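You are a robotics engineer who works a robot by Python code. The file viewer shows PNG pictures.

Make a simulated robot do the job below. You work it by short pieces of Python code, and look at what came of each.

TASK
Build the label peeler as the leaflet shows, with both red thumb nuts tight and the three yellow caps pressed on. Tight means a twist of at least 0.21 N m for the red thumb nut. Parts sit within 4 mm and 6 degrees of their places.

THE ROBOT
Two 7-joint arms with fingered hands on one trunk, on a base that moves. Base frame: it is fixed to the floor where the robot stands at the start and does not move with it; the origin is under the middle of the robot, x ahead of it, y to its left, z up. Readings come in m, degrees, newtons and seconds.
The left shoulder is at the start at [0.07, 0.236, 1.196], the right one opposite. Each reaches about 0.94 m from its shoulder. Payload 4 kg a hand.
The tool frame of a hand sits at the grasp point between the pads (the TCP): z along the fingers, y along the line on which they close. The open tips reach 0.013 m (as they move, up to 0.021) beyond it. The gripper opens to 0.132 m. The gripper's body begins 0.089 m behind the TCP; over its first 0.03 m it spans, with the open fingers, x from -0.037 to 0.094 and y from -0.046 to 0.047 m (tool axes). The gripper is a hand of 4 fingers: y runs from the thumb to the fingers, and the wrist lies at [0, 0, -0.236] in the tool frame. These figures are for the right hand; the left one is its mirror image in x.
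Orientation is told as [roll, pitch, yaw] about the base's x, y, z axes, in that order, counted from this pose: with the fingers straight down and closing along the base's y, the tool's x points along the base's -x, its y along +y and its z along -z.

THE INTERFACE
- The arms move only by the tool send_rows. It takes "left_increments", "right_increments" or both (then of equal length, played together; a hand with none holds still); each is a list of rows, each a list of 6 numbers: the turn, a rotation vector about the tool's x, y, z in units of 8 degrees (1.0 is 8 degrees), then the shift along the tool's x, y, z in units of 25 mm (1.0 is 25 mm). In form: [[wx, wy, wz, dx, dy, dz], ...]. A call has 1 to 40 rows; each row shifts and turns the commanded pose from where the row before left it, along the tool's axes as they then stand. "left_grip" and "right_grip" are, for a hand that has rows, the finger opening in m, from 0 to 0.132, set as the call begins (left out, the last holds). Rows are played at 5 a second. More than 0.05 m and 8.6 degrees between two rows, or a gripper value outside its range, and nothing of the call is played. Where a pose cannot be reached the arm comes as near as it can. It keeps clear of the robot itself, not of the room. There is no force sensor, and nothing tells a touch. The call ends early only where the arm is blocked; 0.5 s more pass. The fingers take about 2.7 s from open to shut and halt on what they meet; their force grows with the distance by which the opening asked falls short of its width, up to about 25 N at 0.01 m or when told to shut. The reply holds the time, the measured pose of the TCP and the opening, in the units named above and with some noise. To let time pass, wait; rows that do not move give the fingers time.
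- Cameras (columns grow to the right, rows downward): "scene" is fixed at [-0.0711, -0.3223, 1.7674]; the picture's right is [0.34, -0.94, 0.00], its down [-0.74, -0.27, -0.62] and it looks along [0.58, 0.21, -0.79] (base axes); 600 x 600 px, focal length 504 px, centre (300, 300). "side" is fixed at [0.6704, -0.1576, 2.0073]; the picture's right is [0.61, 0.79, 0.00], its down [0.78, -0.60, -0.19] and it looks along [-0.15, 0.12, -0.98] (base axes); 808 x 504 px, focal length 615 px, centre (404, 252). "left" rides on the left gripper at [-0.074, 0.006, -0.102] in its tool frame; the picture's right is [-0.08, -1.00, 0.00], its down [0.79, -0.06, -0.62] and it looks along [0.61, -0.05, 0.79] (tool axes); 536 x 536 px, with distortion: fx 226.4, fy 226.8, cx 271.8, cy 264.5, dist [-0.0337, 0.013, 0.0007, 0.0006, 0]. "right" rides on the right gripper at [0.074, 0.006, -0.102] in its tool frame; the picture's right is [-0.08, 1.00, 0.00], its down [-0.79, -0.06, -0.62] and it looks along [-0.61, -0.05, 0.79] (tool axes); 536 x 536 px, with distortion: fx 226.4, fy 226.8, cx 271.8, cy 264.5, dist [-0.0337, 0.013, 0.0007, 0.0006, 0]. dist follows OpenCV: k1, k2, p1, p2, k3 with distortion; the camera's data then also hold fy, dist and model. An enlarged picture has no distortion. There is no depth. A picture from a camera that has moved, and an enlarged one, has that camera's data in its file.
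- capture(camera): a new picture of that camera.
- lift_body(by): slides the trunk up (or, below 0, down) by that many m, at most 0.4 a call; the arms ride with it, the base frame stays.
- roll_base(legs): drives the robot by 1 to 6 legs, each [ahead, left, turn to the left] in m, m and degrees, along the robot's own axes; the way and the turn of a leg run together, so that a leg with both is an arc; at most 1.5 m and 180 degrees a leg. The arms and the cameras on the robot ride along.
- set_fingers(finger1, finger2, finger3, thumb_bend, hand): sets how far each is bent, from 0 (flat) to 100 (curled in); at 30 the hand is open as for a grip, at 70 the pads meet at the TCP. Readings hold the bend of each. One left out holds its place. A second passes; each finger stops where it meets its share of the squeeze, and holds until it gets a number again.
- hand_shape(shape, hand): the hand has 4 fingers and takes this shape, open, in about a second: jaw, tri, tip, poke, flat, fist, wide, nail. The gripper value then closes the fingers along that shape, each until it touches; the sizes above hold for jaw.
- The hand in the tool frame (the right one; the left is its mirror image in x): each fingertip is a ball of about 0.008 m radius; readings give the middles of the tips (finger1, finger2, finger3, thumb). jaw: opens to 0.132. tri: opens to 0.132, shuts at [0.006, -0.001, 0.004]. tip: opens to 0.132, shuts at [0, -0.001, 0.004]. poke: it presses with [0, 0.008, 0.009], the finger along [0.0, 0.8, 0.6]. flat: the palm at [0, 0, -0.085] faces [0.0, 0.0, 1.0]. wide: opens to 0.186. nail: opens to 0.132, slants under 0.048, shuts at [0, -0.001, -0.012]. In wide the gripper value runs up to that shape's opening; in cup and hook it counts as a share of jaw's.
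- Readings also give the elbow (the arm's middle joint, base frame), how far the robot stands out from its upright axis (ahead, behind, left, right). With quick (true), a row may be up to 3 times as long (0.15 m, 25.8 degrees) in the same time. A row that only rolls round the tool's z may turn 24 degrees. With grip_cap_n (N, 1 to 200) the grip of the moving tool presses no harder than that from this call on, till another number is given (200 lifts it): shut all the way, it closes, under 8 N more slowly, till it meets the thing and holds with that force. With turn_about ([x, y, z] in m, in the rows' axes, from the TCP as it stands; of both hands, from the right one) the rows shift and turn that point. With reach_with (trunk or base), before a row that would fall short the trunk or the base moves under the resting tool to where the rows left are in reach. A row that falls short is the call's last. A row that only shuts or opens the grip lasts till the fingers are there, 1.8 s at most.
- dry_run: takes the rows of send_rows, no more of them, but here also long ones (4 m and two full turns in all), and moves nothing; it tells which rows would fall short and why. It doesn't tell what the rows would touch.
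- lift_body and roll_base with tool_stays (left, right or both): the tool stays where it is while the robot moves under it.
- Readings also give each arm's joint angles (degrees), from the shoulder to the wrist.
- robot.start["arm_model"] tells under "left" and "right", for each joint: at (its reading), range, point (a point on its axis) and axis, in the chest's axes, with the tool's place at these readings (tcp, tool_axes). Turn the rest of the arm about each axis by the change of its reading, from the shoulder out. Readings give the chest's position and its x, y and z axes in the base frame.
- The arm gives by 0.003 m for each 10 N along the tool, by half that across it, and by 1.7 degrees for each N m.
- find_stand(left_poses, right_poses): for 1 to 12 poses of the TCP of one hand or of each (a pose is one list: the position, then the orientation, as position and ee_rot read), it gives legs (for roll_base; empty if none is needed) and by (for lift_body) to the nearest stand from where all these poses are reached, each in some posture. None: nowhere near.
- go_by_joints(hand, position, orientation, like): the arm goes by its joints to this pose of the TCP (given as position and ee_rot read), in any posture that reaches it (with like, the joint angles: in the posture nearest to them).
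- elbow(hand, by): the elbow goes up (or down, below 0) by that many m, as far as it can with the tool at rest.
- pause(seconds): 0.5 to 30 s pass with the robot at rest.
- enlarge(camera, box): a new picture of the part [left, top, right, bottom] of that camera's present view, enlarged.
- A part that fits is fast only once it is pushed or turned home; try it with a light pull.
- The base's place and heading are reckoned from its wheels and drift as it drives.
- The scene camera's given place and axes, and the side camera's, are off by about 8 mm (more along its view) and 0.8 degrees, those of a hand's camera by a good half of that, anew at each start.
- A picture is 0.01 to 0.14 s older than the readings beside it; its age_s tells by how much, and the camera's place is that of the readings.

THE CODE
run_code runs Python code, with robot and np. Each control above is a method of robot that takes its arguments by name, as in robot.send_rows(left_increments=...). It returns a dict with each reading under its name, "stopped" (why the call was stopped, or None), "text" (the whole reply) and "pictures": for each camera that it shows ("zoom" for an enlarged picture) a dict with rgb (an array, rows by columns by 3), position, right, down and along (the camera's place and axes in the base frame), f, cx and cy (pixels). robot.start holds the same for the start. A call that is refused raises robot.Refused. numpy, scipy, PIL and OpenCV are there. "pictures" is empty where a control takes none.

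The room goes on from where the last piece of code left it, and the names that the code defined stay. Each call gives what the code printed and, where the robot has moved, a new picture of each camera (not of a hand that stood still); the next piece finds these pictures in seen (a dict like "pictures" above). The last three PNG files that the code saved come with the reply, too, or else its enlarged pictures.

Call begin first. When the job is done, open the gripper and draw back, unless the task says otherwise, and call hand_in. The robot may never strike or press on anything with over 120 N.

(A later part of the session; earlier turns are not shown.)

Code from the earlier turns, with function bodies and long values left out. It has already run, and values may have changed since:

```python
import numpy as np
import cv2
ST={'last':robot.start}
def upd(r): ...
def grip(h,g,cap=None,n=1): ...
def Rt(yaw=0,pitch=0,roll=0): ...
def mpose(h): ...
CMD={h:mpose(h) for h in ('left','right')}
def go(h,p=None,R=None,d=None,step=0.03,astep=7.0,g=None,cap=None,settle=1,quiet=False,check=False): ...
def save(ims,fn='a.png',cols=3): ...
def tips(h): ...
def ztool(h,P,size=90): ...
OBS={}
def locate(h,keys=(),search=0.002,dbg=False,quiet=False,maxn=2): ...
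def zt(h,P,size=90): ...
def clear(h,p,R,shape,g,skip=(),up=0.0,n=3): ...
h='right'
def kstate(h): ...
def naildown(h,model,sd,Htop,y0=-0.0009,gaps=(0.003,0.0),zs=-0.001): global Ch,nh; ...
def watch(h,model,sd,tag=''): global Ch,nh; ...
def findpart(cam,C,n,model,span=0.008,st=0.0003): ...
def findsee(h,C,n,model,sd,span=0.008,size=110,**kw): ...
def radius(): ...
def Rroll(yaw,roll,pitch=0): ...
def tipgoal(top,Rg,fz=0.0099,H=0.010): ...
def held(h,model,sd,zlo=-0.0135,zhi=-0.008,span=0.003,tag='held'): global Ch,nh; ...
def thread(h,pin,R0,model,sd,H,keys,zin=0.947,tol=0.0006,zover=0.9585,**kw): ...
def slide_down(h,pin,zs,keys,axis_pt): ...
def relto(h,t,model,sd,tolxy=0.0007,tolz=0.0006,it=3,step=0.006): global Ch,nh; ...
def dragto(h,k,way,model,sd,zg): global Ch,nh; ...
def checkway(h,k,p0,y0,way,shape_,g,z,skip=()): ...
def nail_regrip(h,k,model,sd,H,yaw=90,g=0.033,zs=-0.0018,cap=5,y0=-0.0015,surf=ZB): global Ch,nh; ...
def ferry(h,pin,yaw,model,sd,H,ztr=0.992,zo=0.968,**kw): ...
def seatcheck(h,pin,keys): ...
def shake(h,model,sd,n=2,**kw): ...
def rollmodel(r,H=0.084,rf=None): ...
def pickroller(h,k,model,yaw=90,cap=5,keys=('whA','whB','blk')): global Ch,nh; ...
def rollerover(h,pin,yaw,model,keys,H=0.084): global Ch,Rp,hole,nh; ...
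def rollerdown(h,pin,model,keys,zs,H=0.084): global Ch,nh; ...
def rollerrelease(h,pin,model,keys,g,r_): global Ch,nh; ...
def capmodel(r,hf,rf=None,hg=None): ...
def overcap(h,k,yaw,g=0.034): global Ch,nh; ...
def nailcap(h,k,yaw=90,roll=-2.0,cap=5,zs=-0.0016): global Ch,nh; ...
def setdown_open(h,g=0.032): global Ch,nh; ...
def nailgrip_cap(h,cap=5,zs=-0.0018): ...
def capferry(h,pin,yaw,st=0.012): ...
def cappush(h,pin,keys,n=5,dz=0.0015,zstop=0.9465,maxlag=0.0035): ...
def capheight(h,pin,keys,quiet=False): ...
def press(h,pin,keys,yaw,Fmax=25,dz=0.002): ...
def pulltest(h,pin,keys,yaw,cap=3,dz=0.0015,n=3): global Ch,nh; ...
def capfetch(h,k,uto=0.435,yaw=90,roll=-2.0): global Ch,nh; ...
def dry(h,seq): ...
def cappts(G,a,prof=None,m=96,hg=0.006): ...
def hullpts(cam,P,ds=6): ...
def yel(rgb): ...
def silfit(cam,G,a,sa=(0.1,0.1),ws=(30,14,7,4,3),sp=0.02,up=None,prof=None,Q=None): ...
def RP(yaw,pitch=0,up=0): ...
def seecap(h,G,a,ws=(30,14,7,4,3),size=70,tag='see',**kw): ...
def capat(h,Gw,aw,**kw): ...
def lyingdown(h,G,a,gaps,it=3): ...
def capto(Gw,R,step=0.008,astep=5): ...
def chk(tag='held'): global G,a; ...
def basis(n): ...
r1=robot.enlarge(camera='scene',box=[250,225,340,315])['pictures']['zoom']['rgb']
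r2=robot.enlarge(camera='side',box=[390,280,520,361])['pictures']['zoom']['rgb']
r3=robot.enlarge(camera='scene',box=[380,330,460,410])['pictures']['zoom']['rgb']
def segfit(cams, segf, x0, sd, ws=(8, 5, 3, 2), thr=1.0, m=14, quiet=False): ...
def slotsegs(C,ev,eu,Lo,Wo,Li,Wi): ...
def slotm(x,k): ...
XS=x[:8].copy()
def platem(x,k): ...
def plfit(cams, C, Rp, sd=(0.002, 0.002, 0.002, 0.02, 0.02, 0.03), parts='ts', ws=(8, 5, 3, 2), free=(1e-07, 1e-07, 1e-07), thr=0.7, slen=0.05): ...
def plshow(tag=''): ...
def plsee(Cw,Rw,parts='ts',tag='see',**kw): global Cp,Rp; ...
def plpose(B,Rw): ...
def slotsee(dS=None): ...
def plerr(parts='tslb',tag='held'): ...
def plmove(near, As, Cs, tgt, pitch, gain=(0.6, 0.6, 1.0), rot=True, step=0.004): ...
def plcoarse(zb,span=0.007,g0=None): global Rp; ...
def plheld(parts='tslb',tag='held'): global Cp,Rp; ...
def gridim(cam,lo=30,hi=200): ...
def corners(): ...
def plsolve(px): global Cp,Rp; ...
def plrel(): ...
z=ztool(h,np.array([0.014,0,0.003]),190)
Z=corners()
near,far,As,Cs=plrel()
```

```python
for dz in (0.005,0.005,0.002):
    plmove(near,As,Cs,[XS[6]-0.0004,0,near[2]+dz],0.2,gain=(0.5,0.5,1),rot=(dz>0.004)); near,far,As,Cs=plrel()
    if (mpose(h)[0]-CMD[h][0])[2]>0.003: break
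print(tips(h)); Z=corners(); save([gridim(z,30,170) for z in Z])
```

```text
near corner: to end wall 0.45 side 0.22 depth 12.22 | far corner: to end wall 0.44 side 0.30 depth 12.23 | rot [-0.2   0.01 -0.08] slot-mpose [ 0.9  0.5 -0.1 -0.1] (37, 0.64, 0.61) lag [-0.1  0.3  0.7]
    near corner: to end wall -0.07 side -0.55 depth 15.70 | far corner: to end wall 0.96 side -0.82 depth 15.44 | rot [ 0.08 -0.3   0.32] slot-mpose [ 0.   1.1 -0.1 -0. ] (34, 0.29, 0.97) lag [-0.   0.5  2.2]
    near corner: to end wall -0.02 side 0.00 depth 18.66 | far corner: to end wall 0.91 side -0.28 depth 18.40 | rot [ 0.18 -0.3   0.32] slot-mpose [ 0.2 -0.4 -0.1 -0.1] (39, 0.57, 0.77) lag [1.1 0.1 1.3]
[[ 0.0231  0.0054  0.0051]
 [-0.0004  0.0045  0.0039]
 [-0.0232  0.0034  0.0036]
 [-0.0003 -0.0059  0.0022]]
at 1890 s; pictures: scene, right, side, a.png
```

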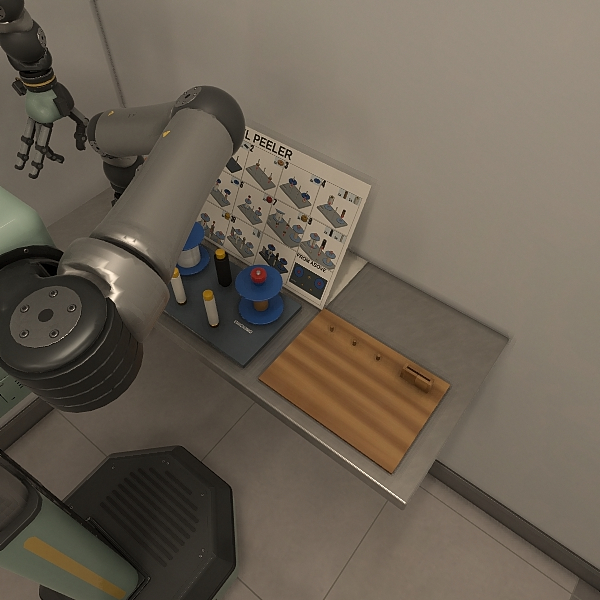

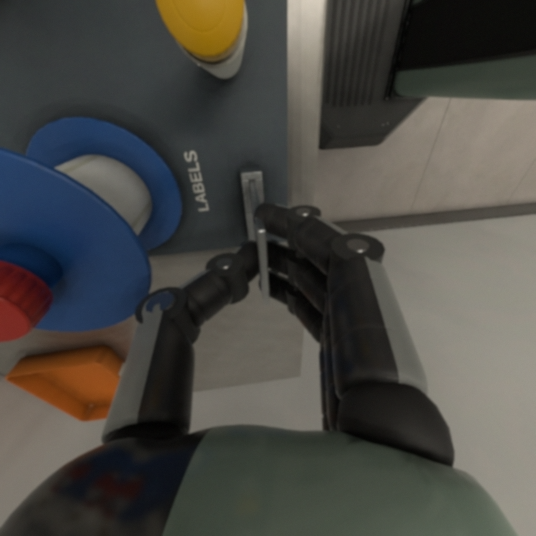

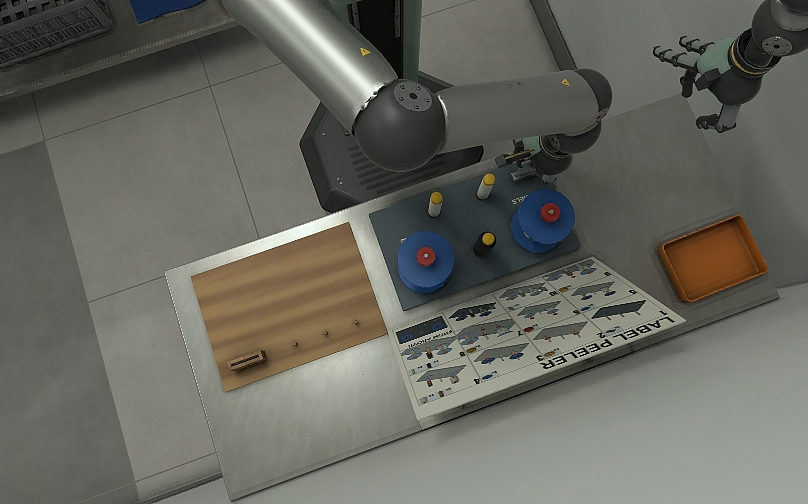

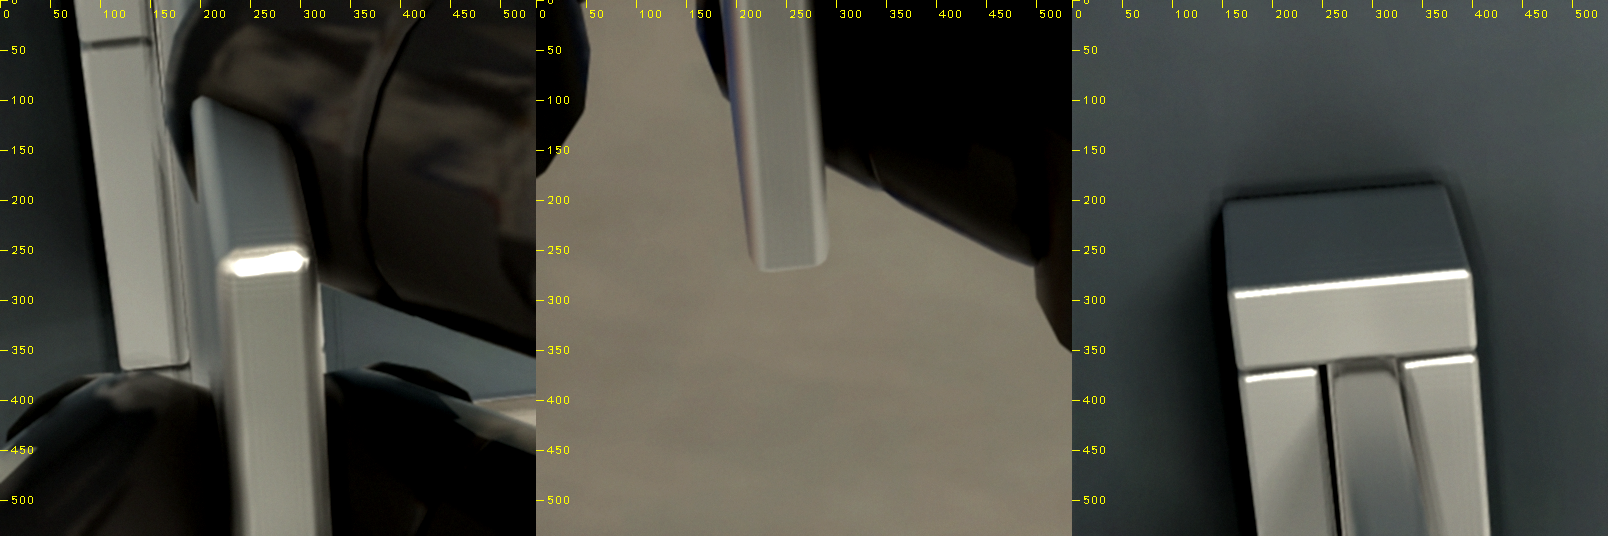

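```python
go(h,d=[0,0,-0.0015],settle=1); pm,Rm=mpose(h); print(clear(h,pm,Rm,'jaw',0.02,skip=('slot',),up=0.05,n=3))
grip(h,0.02,cap=5); grip(h,0.02,n=3); print(tips(h))
z=ztool(h,np.array([0.014,0,0.003]),190); ims=[z['rgb']]
print('fingertips beside the plate, u:',[(mpose(h)[0]+mpose(h)[1]@t)[0].round(4) for t in tips(h)])
go(h,d=[0,0,0.02],step=0.006,settle=0,quiet=True); go(h,d=[0,0,0.035],step=0.012,settle=1)
ims.append(ztool(h,np.array([0.01,0,0.07]),190)['rgb']); save(ims)
```

```text
right t1890.1 cmd [0.4232 0.3921 0.9315] err mm [ 0.7 -0.2  0.5] deg [-0.2 -0.2 -0.2] gap 0.0 q [97, -16, -115, 84, -61, 16, 10]
[('uLf', 10.1), ('rollL', 28.6), ('redB', 29.2)]
[[ 0.023   0.0175  0.0049]
 [-0.0002  0.019   0.0062]
 [-0.0229  0.0177  0.0059]
 [ 0.     -0.0193  0.0044]]
fingertips beside the plate, u: [np.float64(0.405), np.float64(0.4027), np.float64(0.4034), np.float64(0.4409)]
right t1894.6 cmd [0.4232 0.3921 0.9865] err mm [2.  0.1 0.5] deg [-0.2 -0.2 -0.3] gap 0.0189 q [103, -14, -111, 88, -64, 20, 11]
at 1895 s; pictures: scene, right, side, a.png
```

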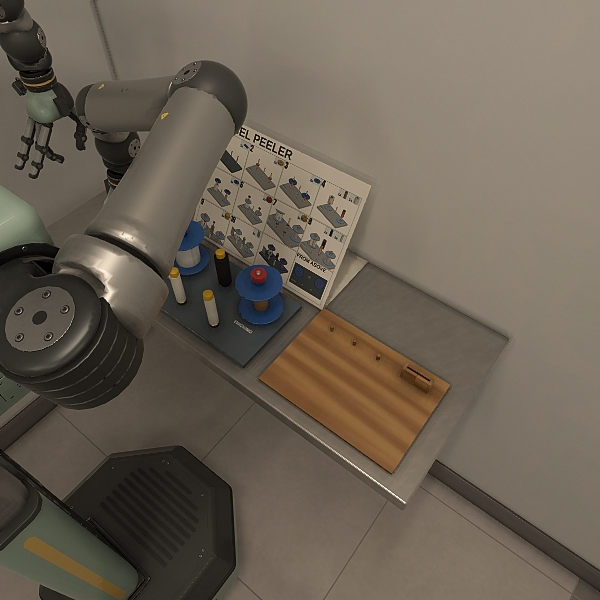

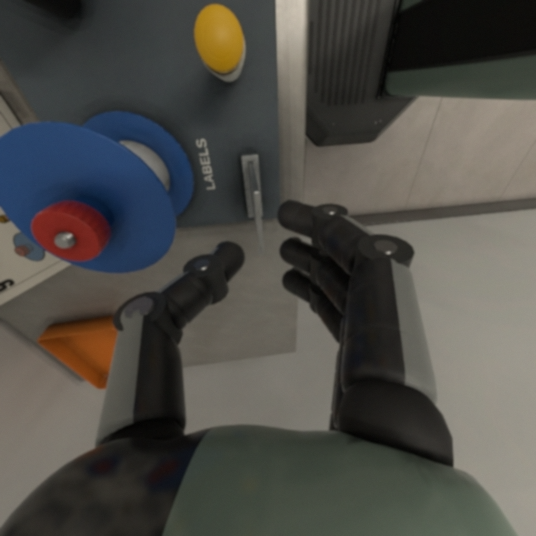

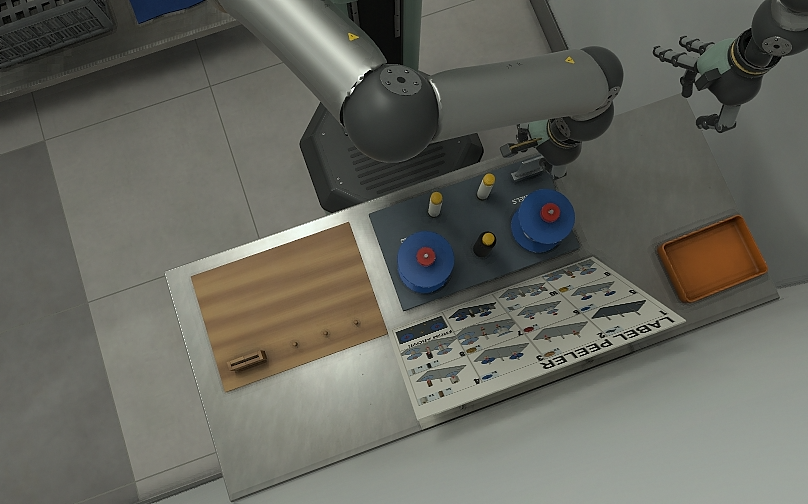

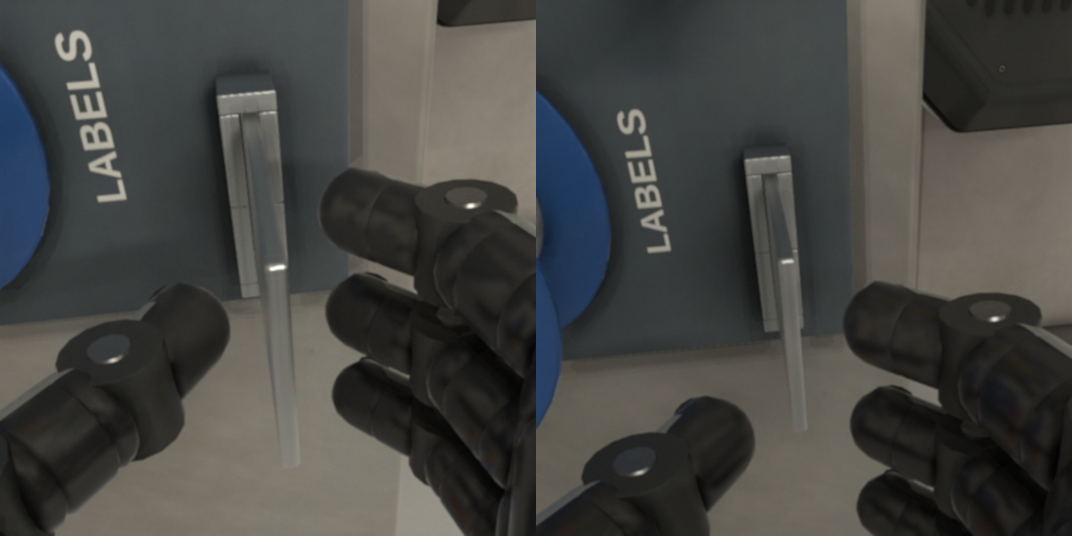

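```python
OBS['peel']=OBS.get('peel') if False else None; OBS.pop('peel',None)
grip(h,0.08,cap=10)
V=[]; PC=np.array([0.4235,0.3931,0.915])
for p_,yw in (([0.41,0.39,1.0],45),([0.385,0.39,0.99],0),([0.40,0.36,1.0],-20)):
    c_=clear(h,np.array(p_),Rt(yw),'jaw',0.08,n=2); print(c_); assert c_[0][1]>15
    go(h,p_,Rt(yw),settle=3,check=True,quiet=True); locate(h,[]); V.append(zt(h,PC,170))
Z3=[]
x=segfit(V,platem,np.r_[0.4235,0.3931,0.9455,0,0,-0.014,0.0248,0.002,np.zeros(12)],np.r_[[.003]*3,[.03]*3,1e-6,1e-6,[0.0001]*12],ws=(8,5,4,3,2))
print(np.round(x[:3],4),np.round(np.degrees(x[3:6]),2),ST['segq']); save(ST['ims'])
```

```text
[('cappinL', 50.0), ('uLf', 51.7)]
  loc 6 [] true [0.4109 0.3899 1.0005] true-cmd [ 0.91 -0.13  0.49] [ 0.03 -0.37 -0.28] sd [0.38 0.31 0.33] res 0.9
[('cappinL', 49.2), ('rolpinL', 57.1)]
  loc 14 [] true [0.3848 0.3901 0.9915] true-cmd [-0.17  0.12  1.46] [-0.45 -0.16 -0.1 ] sd [0.44 0.31 0.34] res 1.5
[('cappinL', 44.5), ('pinL', 53.0)]
  loc 20 [] true [0.3981 0.3607 1.0012] true-cmd [-1.85  0.74  1.23] [-0.22 -0.26 -0.24] sd [0.39 0.28 0.34] res 1.2
[0.4237 0.393  0.9445] [ 0.3   0.46 -0.97] (210, 0.37, 0.56)
at 1902 s; pictures: scene, right, side, a.png
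```

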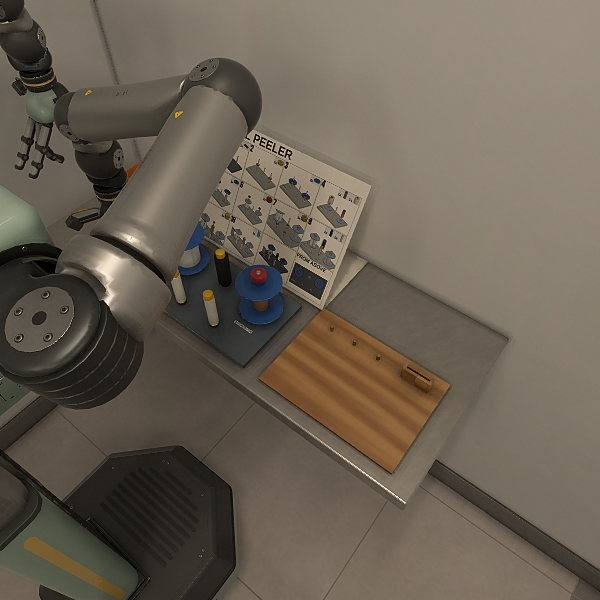

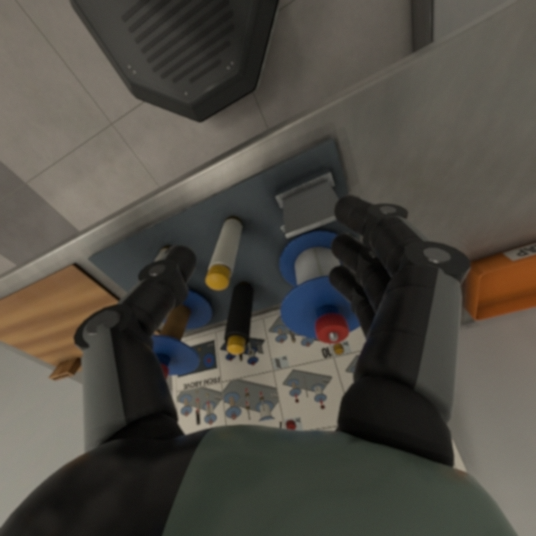

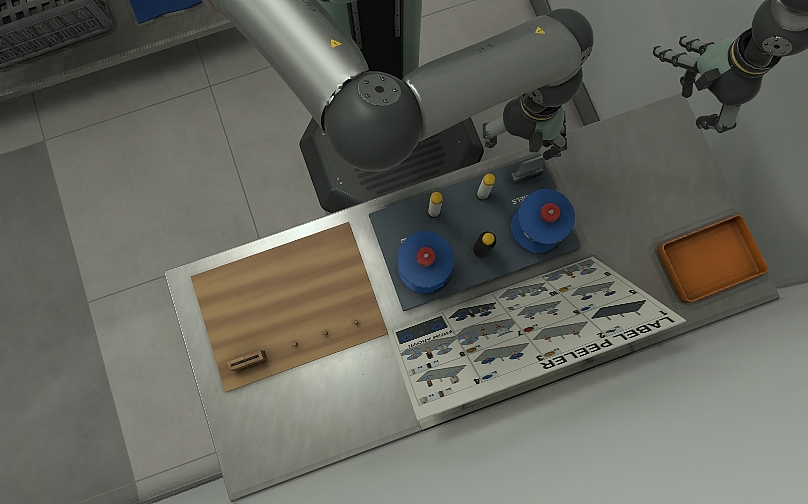

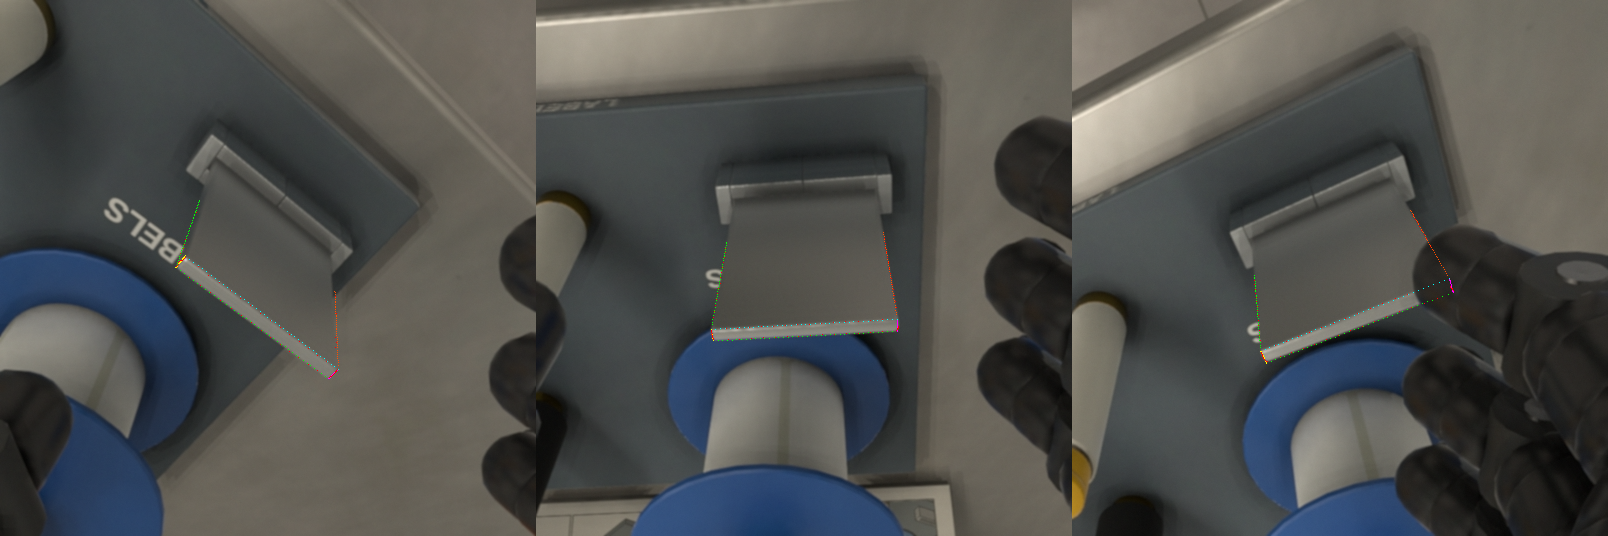

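```python
go(h,[0.40,0.34,1.06],Rt(0),settle=0,quiet=True)
go(h,[0.42,-0.20,1.10],Rt(45),settle=2,check=True)
r1=robot.enlarge(camera='scene',box=[120,190,320,390])['pictures']['zoom']['rgb']
r2=robot.enlarge(camera='scene',box=[185,105,385,305])['pictures']['zoom']['rgb']
r3=robot.enlarge(camera='side',box=[350,140,610,302])['pictures']['zoom']['rgb']
save([r1],'a.png'); save([r2],'b.png'); save([np.rot90(r3,2)],'c.png')
```

```text
DRY: right hand would fall short: row 18, 19 (row 18: joint 3, 5 at its end (1 is at the shoulder); short by 0.016 m and 1.0 degrees; another posture of the arm reaches the last pose; with reach_with the robot looks for a place from which the rows are in reach)
right fingertips at the last pose, as now bent (base frame): [[0.295, -0.286, 1.097], [0.315, -0.275, 1.096], [0.336, -0.265, 1.097], [0.359, -0.362, 1.098]]
Traceback (most recent call last):
  File "code220", line 2, in <module>
    go(h,[0.42,-0.20,1.10],Rt(45),settle=2,check=True)
    ~~^^^^^^^^^^^^^^^^^^^^^^^^^^^^^^^^^^^^^^^^^^^^^^^^
  File "code16", line 16, in go
    if 'fall short' in t: print('DRY:',t); raise RuntimeError('unreachable')
                                           ^^^^^^^^^^^^^^^^^^^^^^^^^^^^^^^^^
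RuntimeError: unreachable
at 1903 s; pictures: scene, right, side
```

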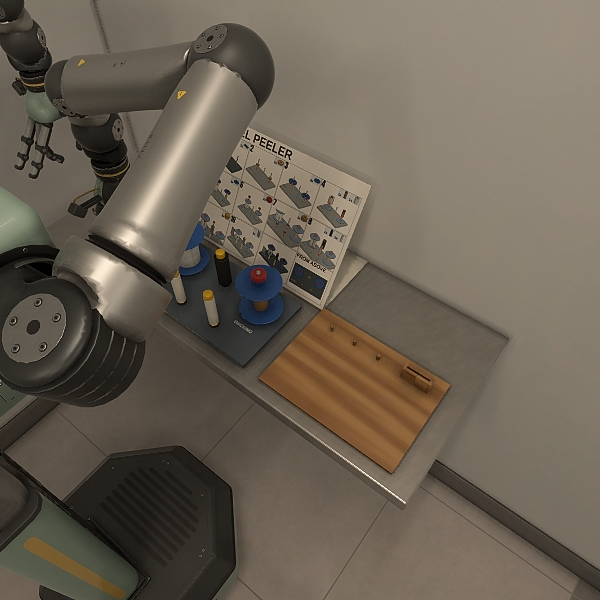

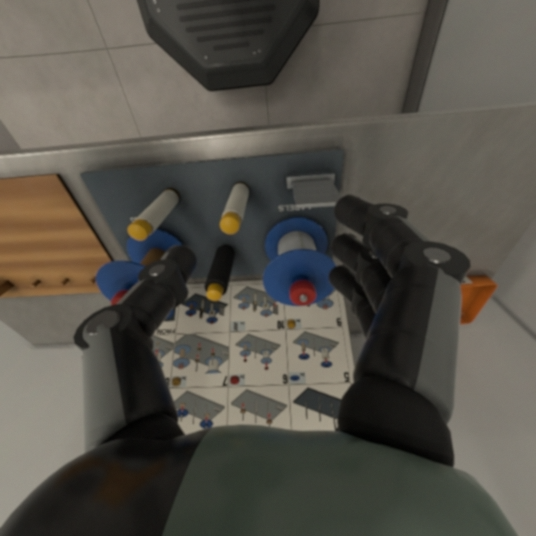

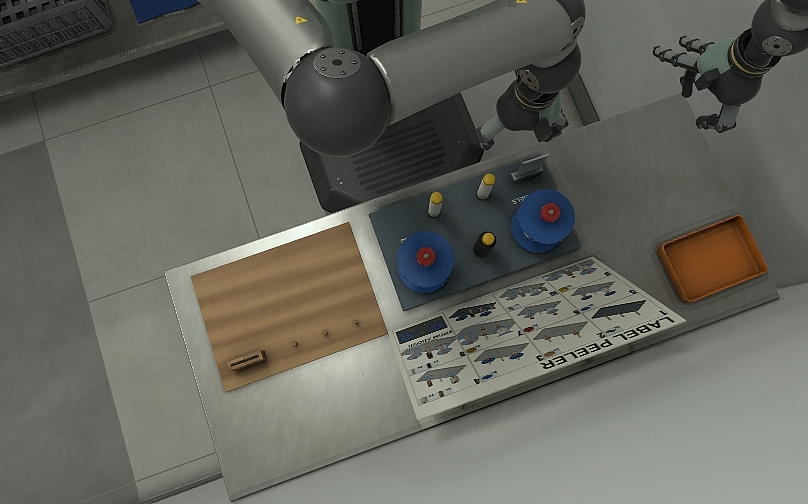

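```python
go(h,[0.47,-0.12,1.05],Rt(45),settle=2,check=True)
r1=robot.enlarge(camera='scene',box=[120,190,320,390])['pictures']['zoom']['rgb']
r2=robot.enlarge(camera='scene',box=[185,105,385,305])['pictures']['zoom']['rgb']
r3=robot.enlarge(camera='side',box=[350,140,610,302])['pictures']['zoom']['rgb']
save([r1],'a.png'); save([r2],'b.png'); save([np.rot90(r3,2)],'c.png')
```

```text
right t1907.1 cmd [ 0.47 -0.12  1.05] err mm [0.  0.2 3.5] deg [-0.  -0.4 -0.3] gap 0.0798 q [127, 65, -131, 122, -77, 9, 7]
at 1907 s; pictures: scene, right, side, a.png, b.png, c.png
```

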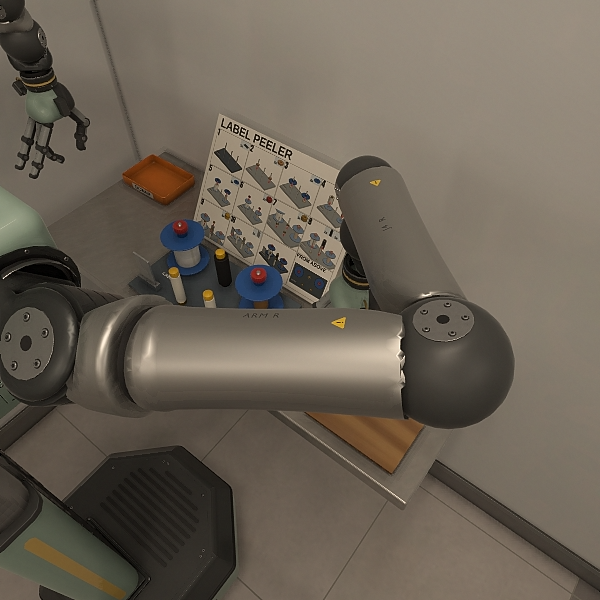

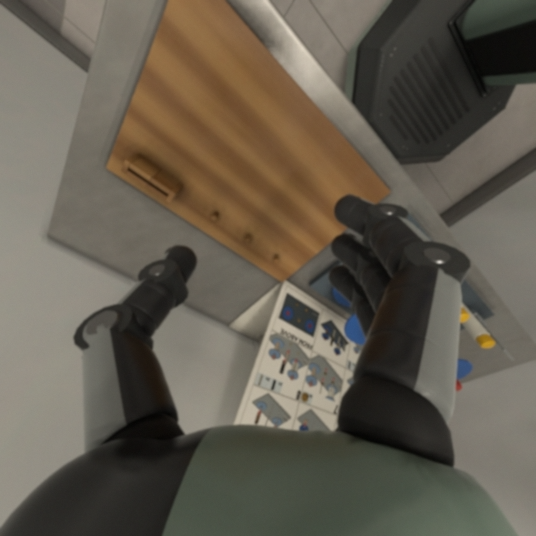

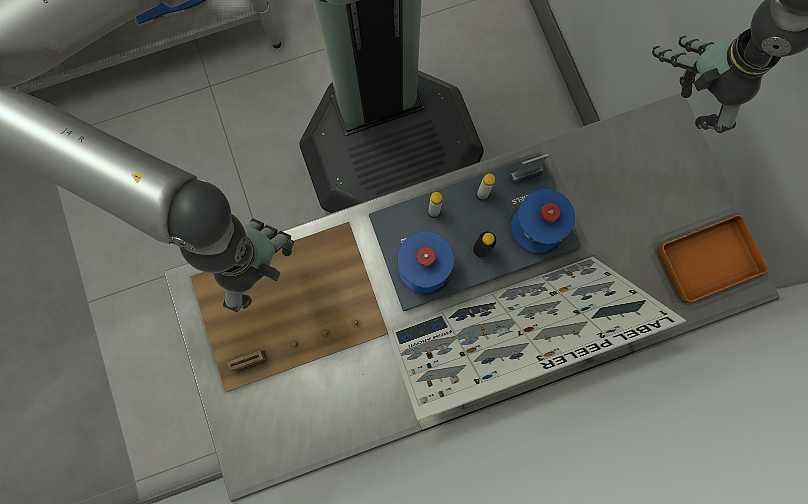

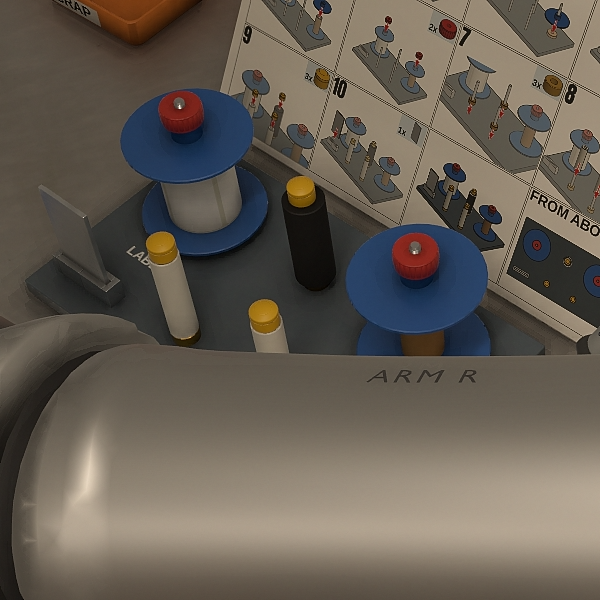

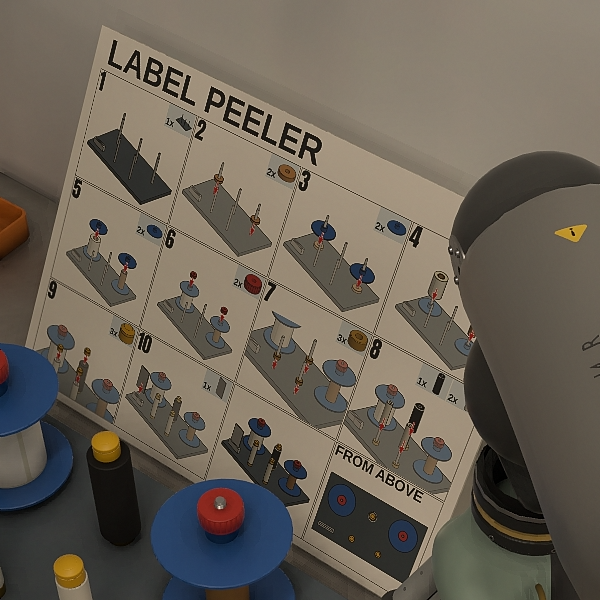

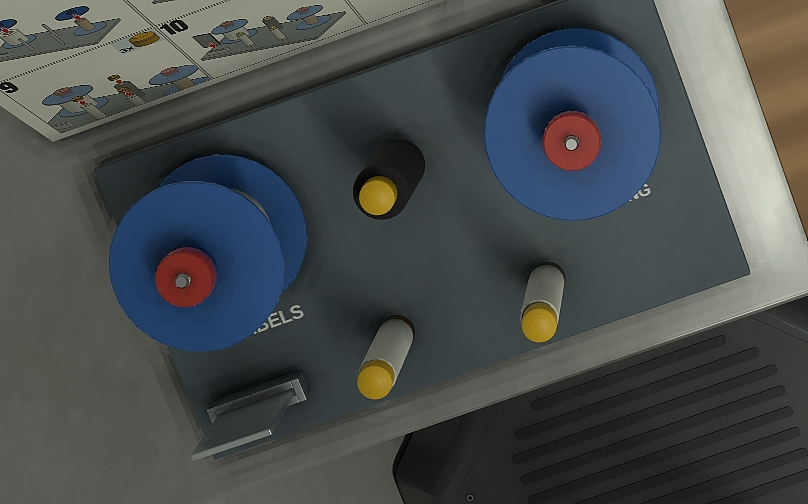

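```python
grip('right',0.12,cap=10); grip('left',0.10,cap=10)
upd(robot.pause(seconds=3))
print(mpose('right')[0], mpose('left')[0], ST['last']['right_finger_gap'], ST['last']['left_finger_gap'])
r4=robot.enlarge(camera='side',box=[350,140,610,302])['pictures']['zoom']['rgb']
print('mean change',np.abs(cv2.GaussianBlur(r4,(0,0),2).astype(float)-cv2.GaussianBlur(r3,(0,0),2)).mean())
r5=robot.enlarge(camera='scene',box=[125,205,295,375])['pictures']['zoom']['rgb']
save([np.rot90(r4,2)],'a.png'); save([r5],'b.png')
```

```text
[ 0.4699 -0.1198  1.0536] [0.468  0.6108 1.0992] 0.1196 0.0982
mean change 0.23653920451568966
at 1913 s; pictures: scene, right, left, side, a.png, b.png
```

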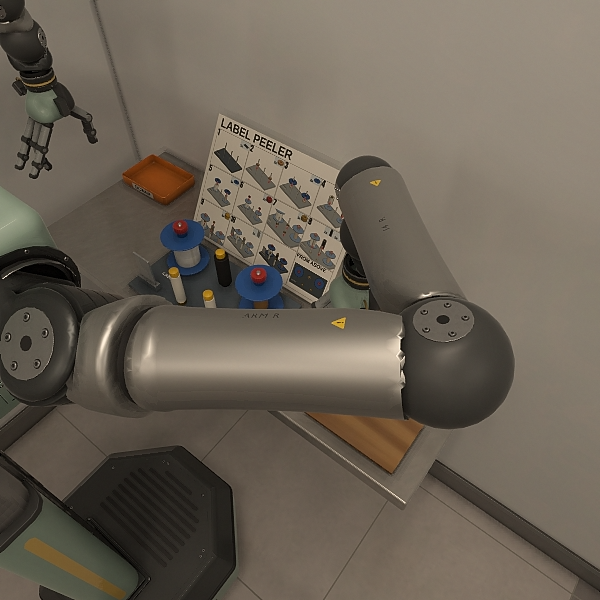

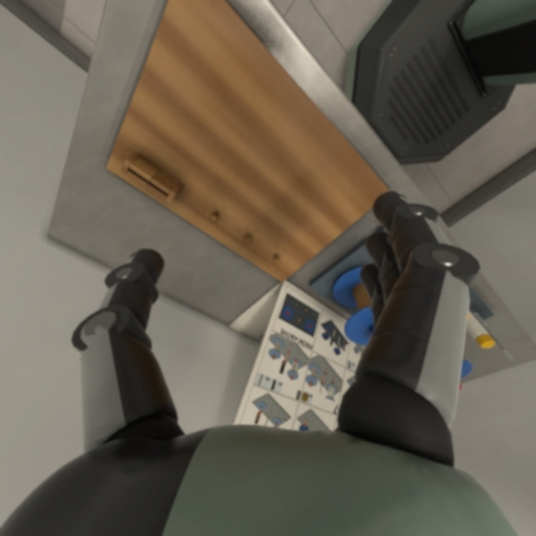

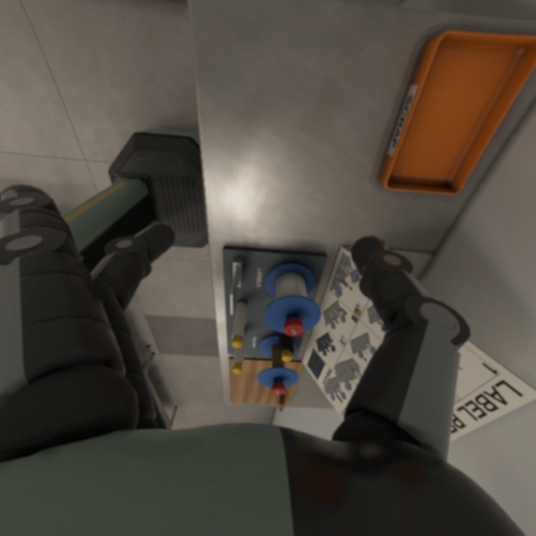

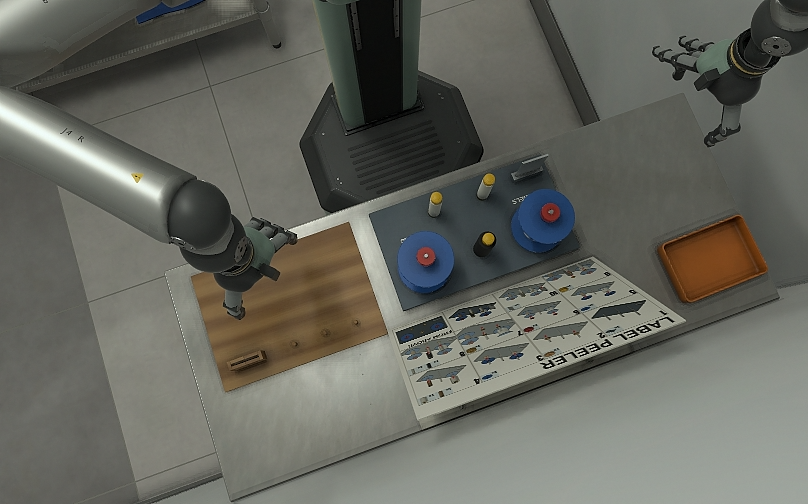

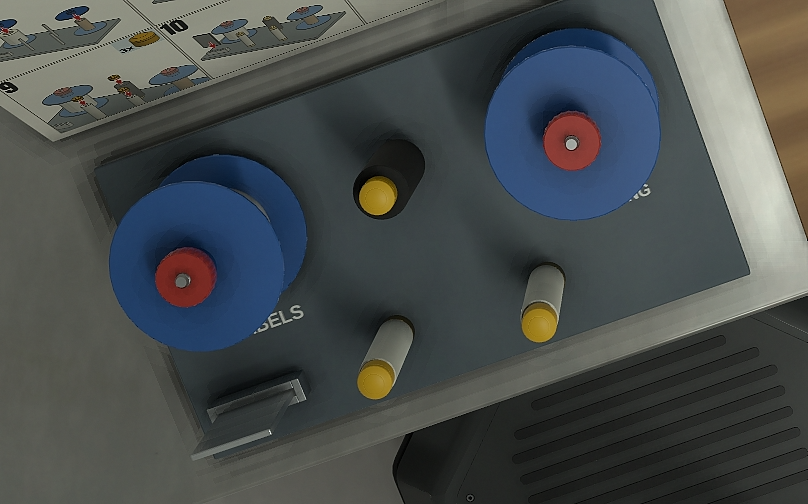

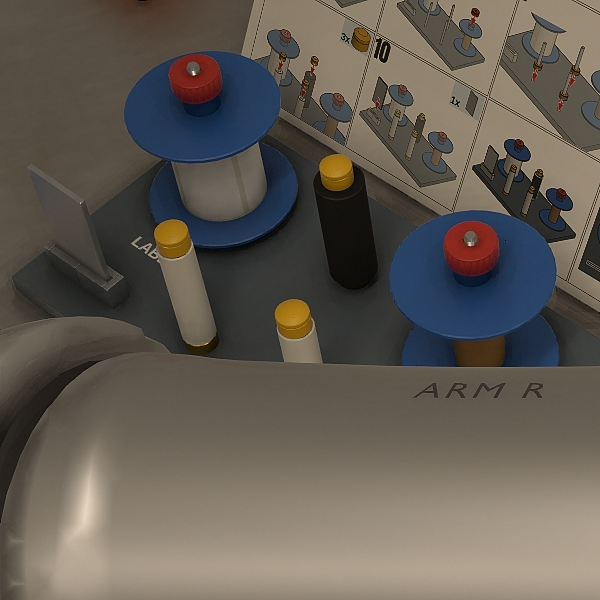

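Request:
hand_in()

```text
Handed in.
```

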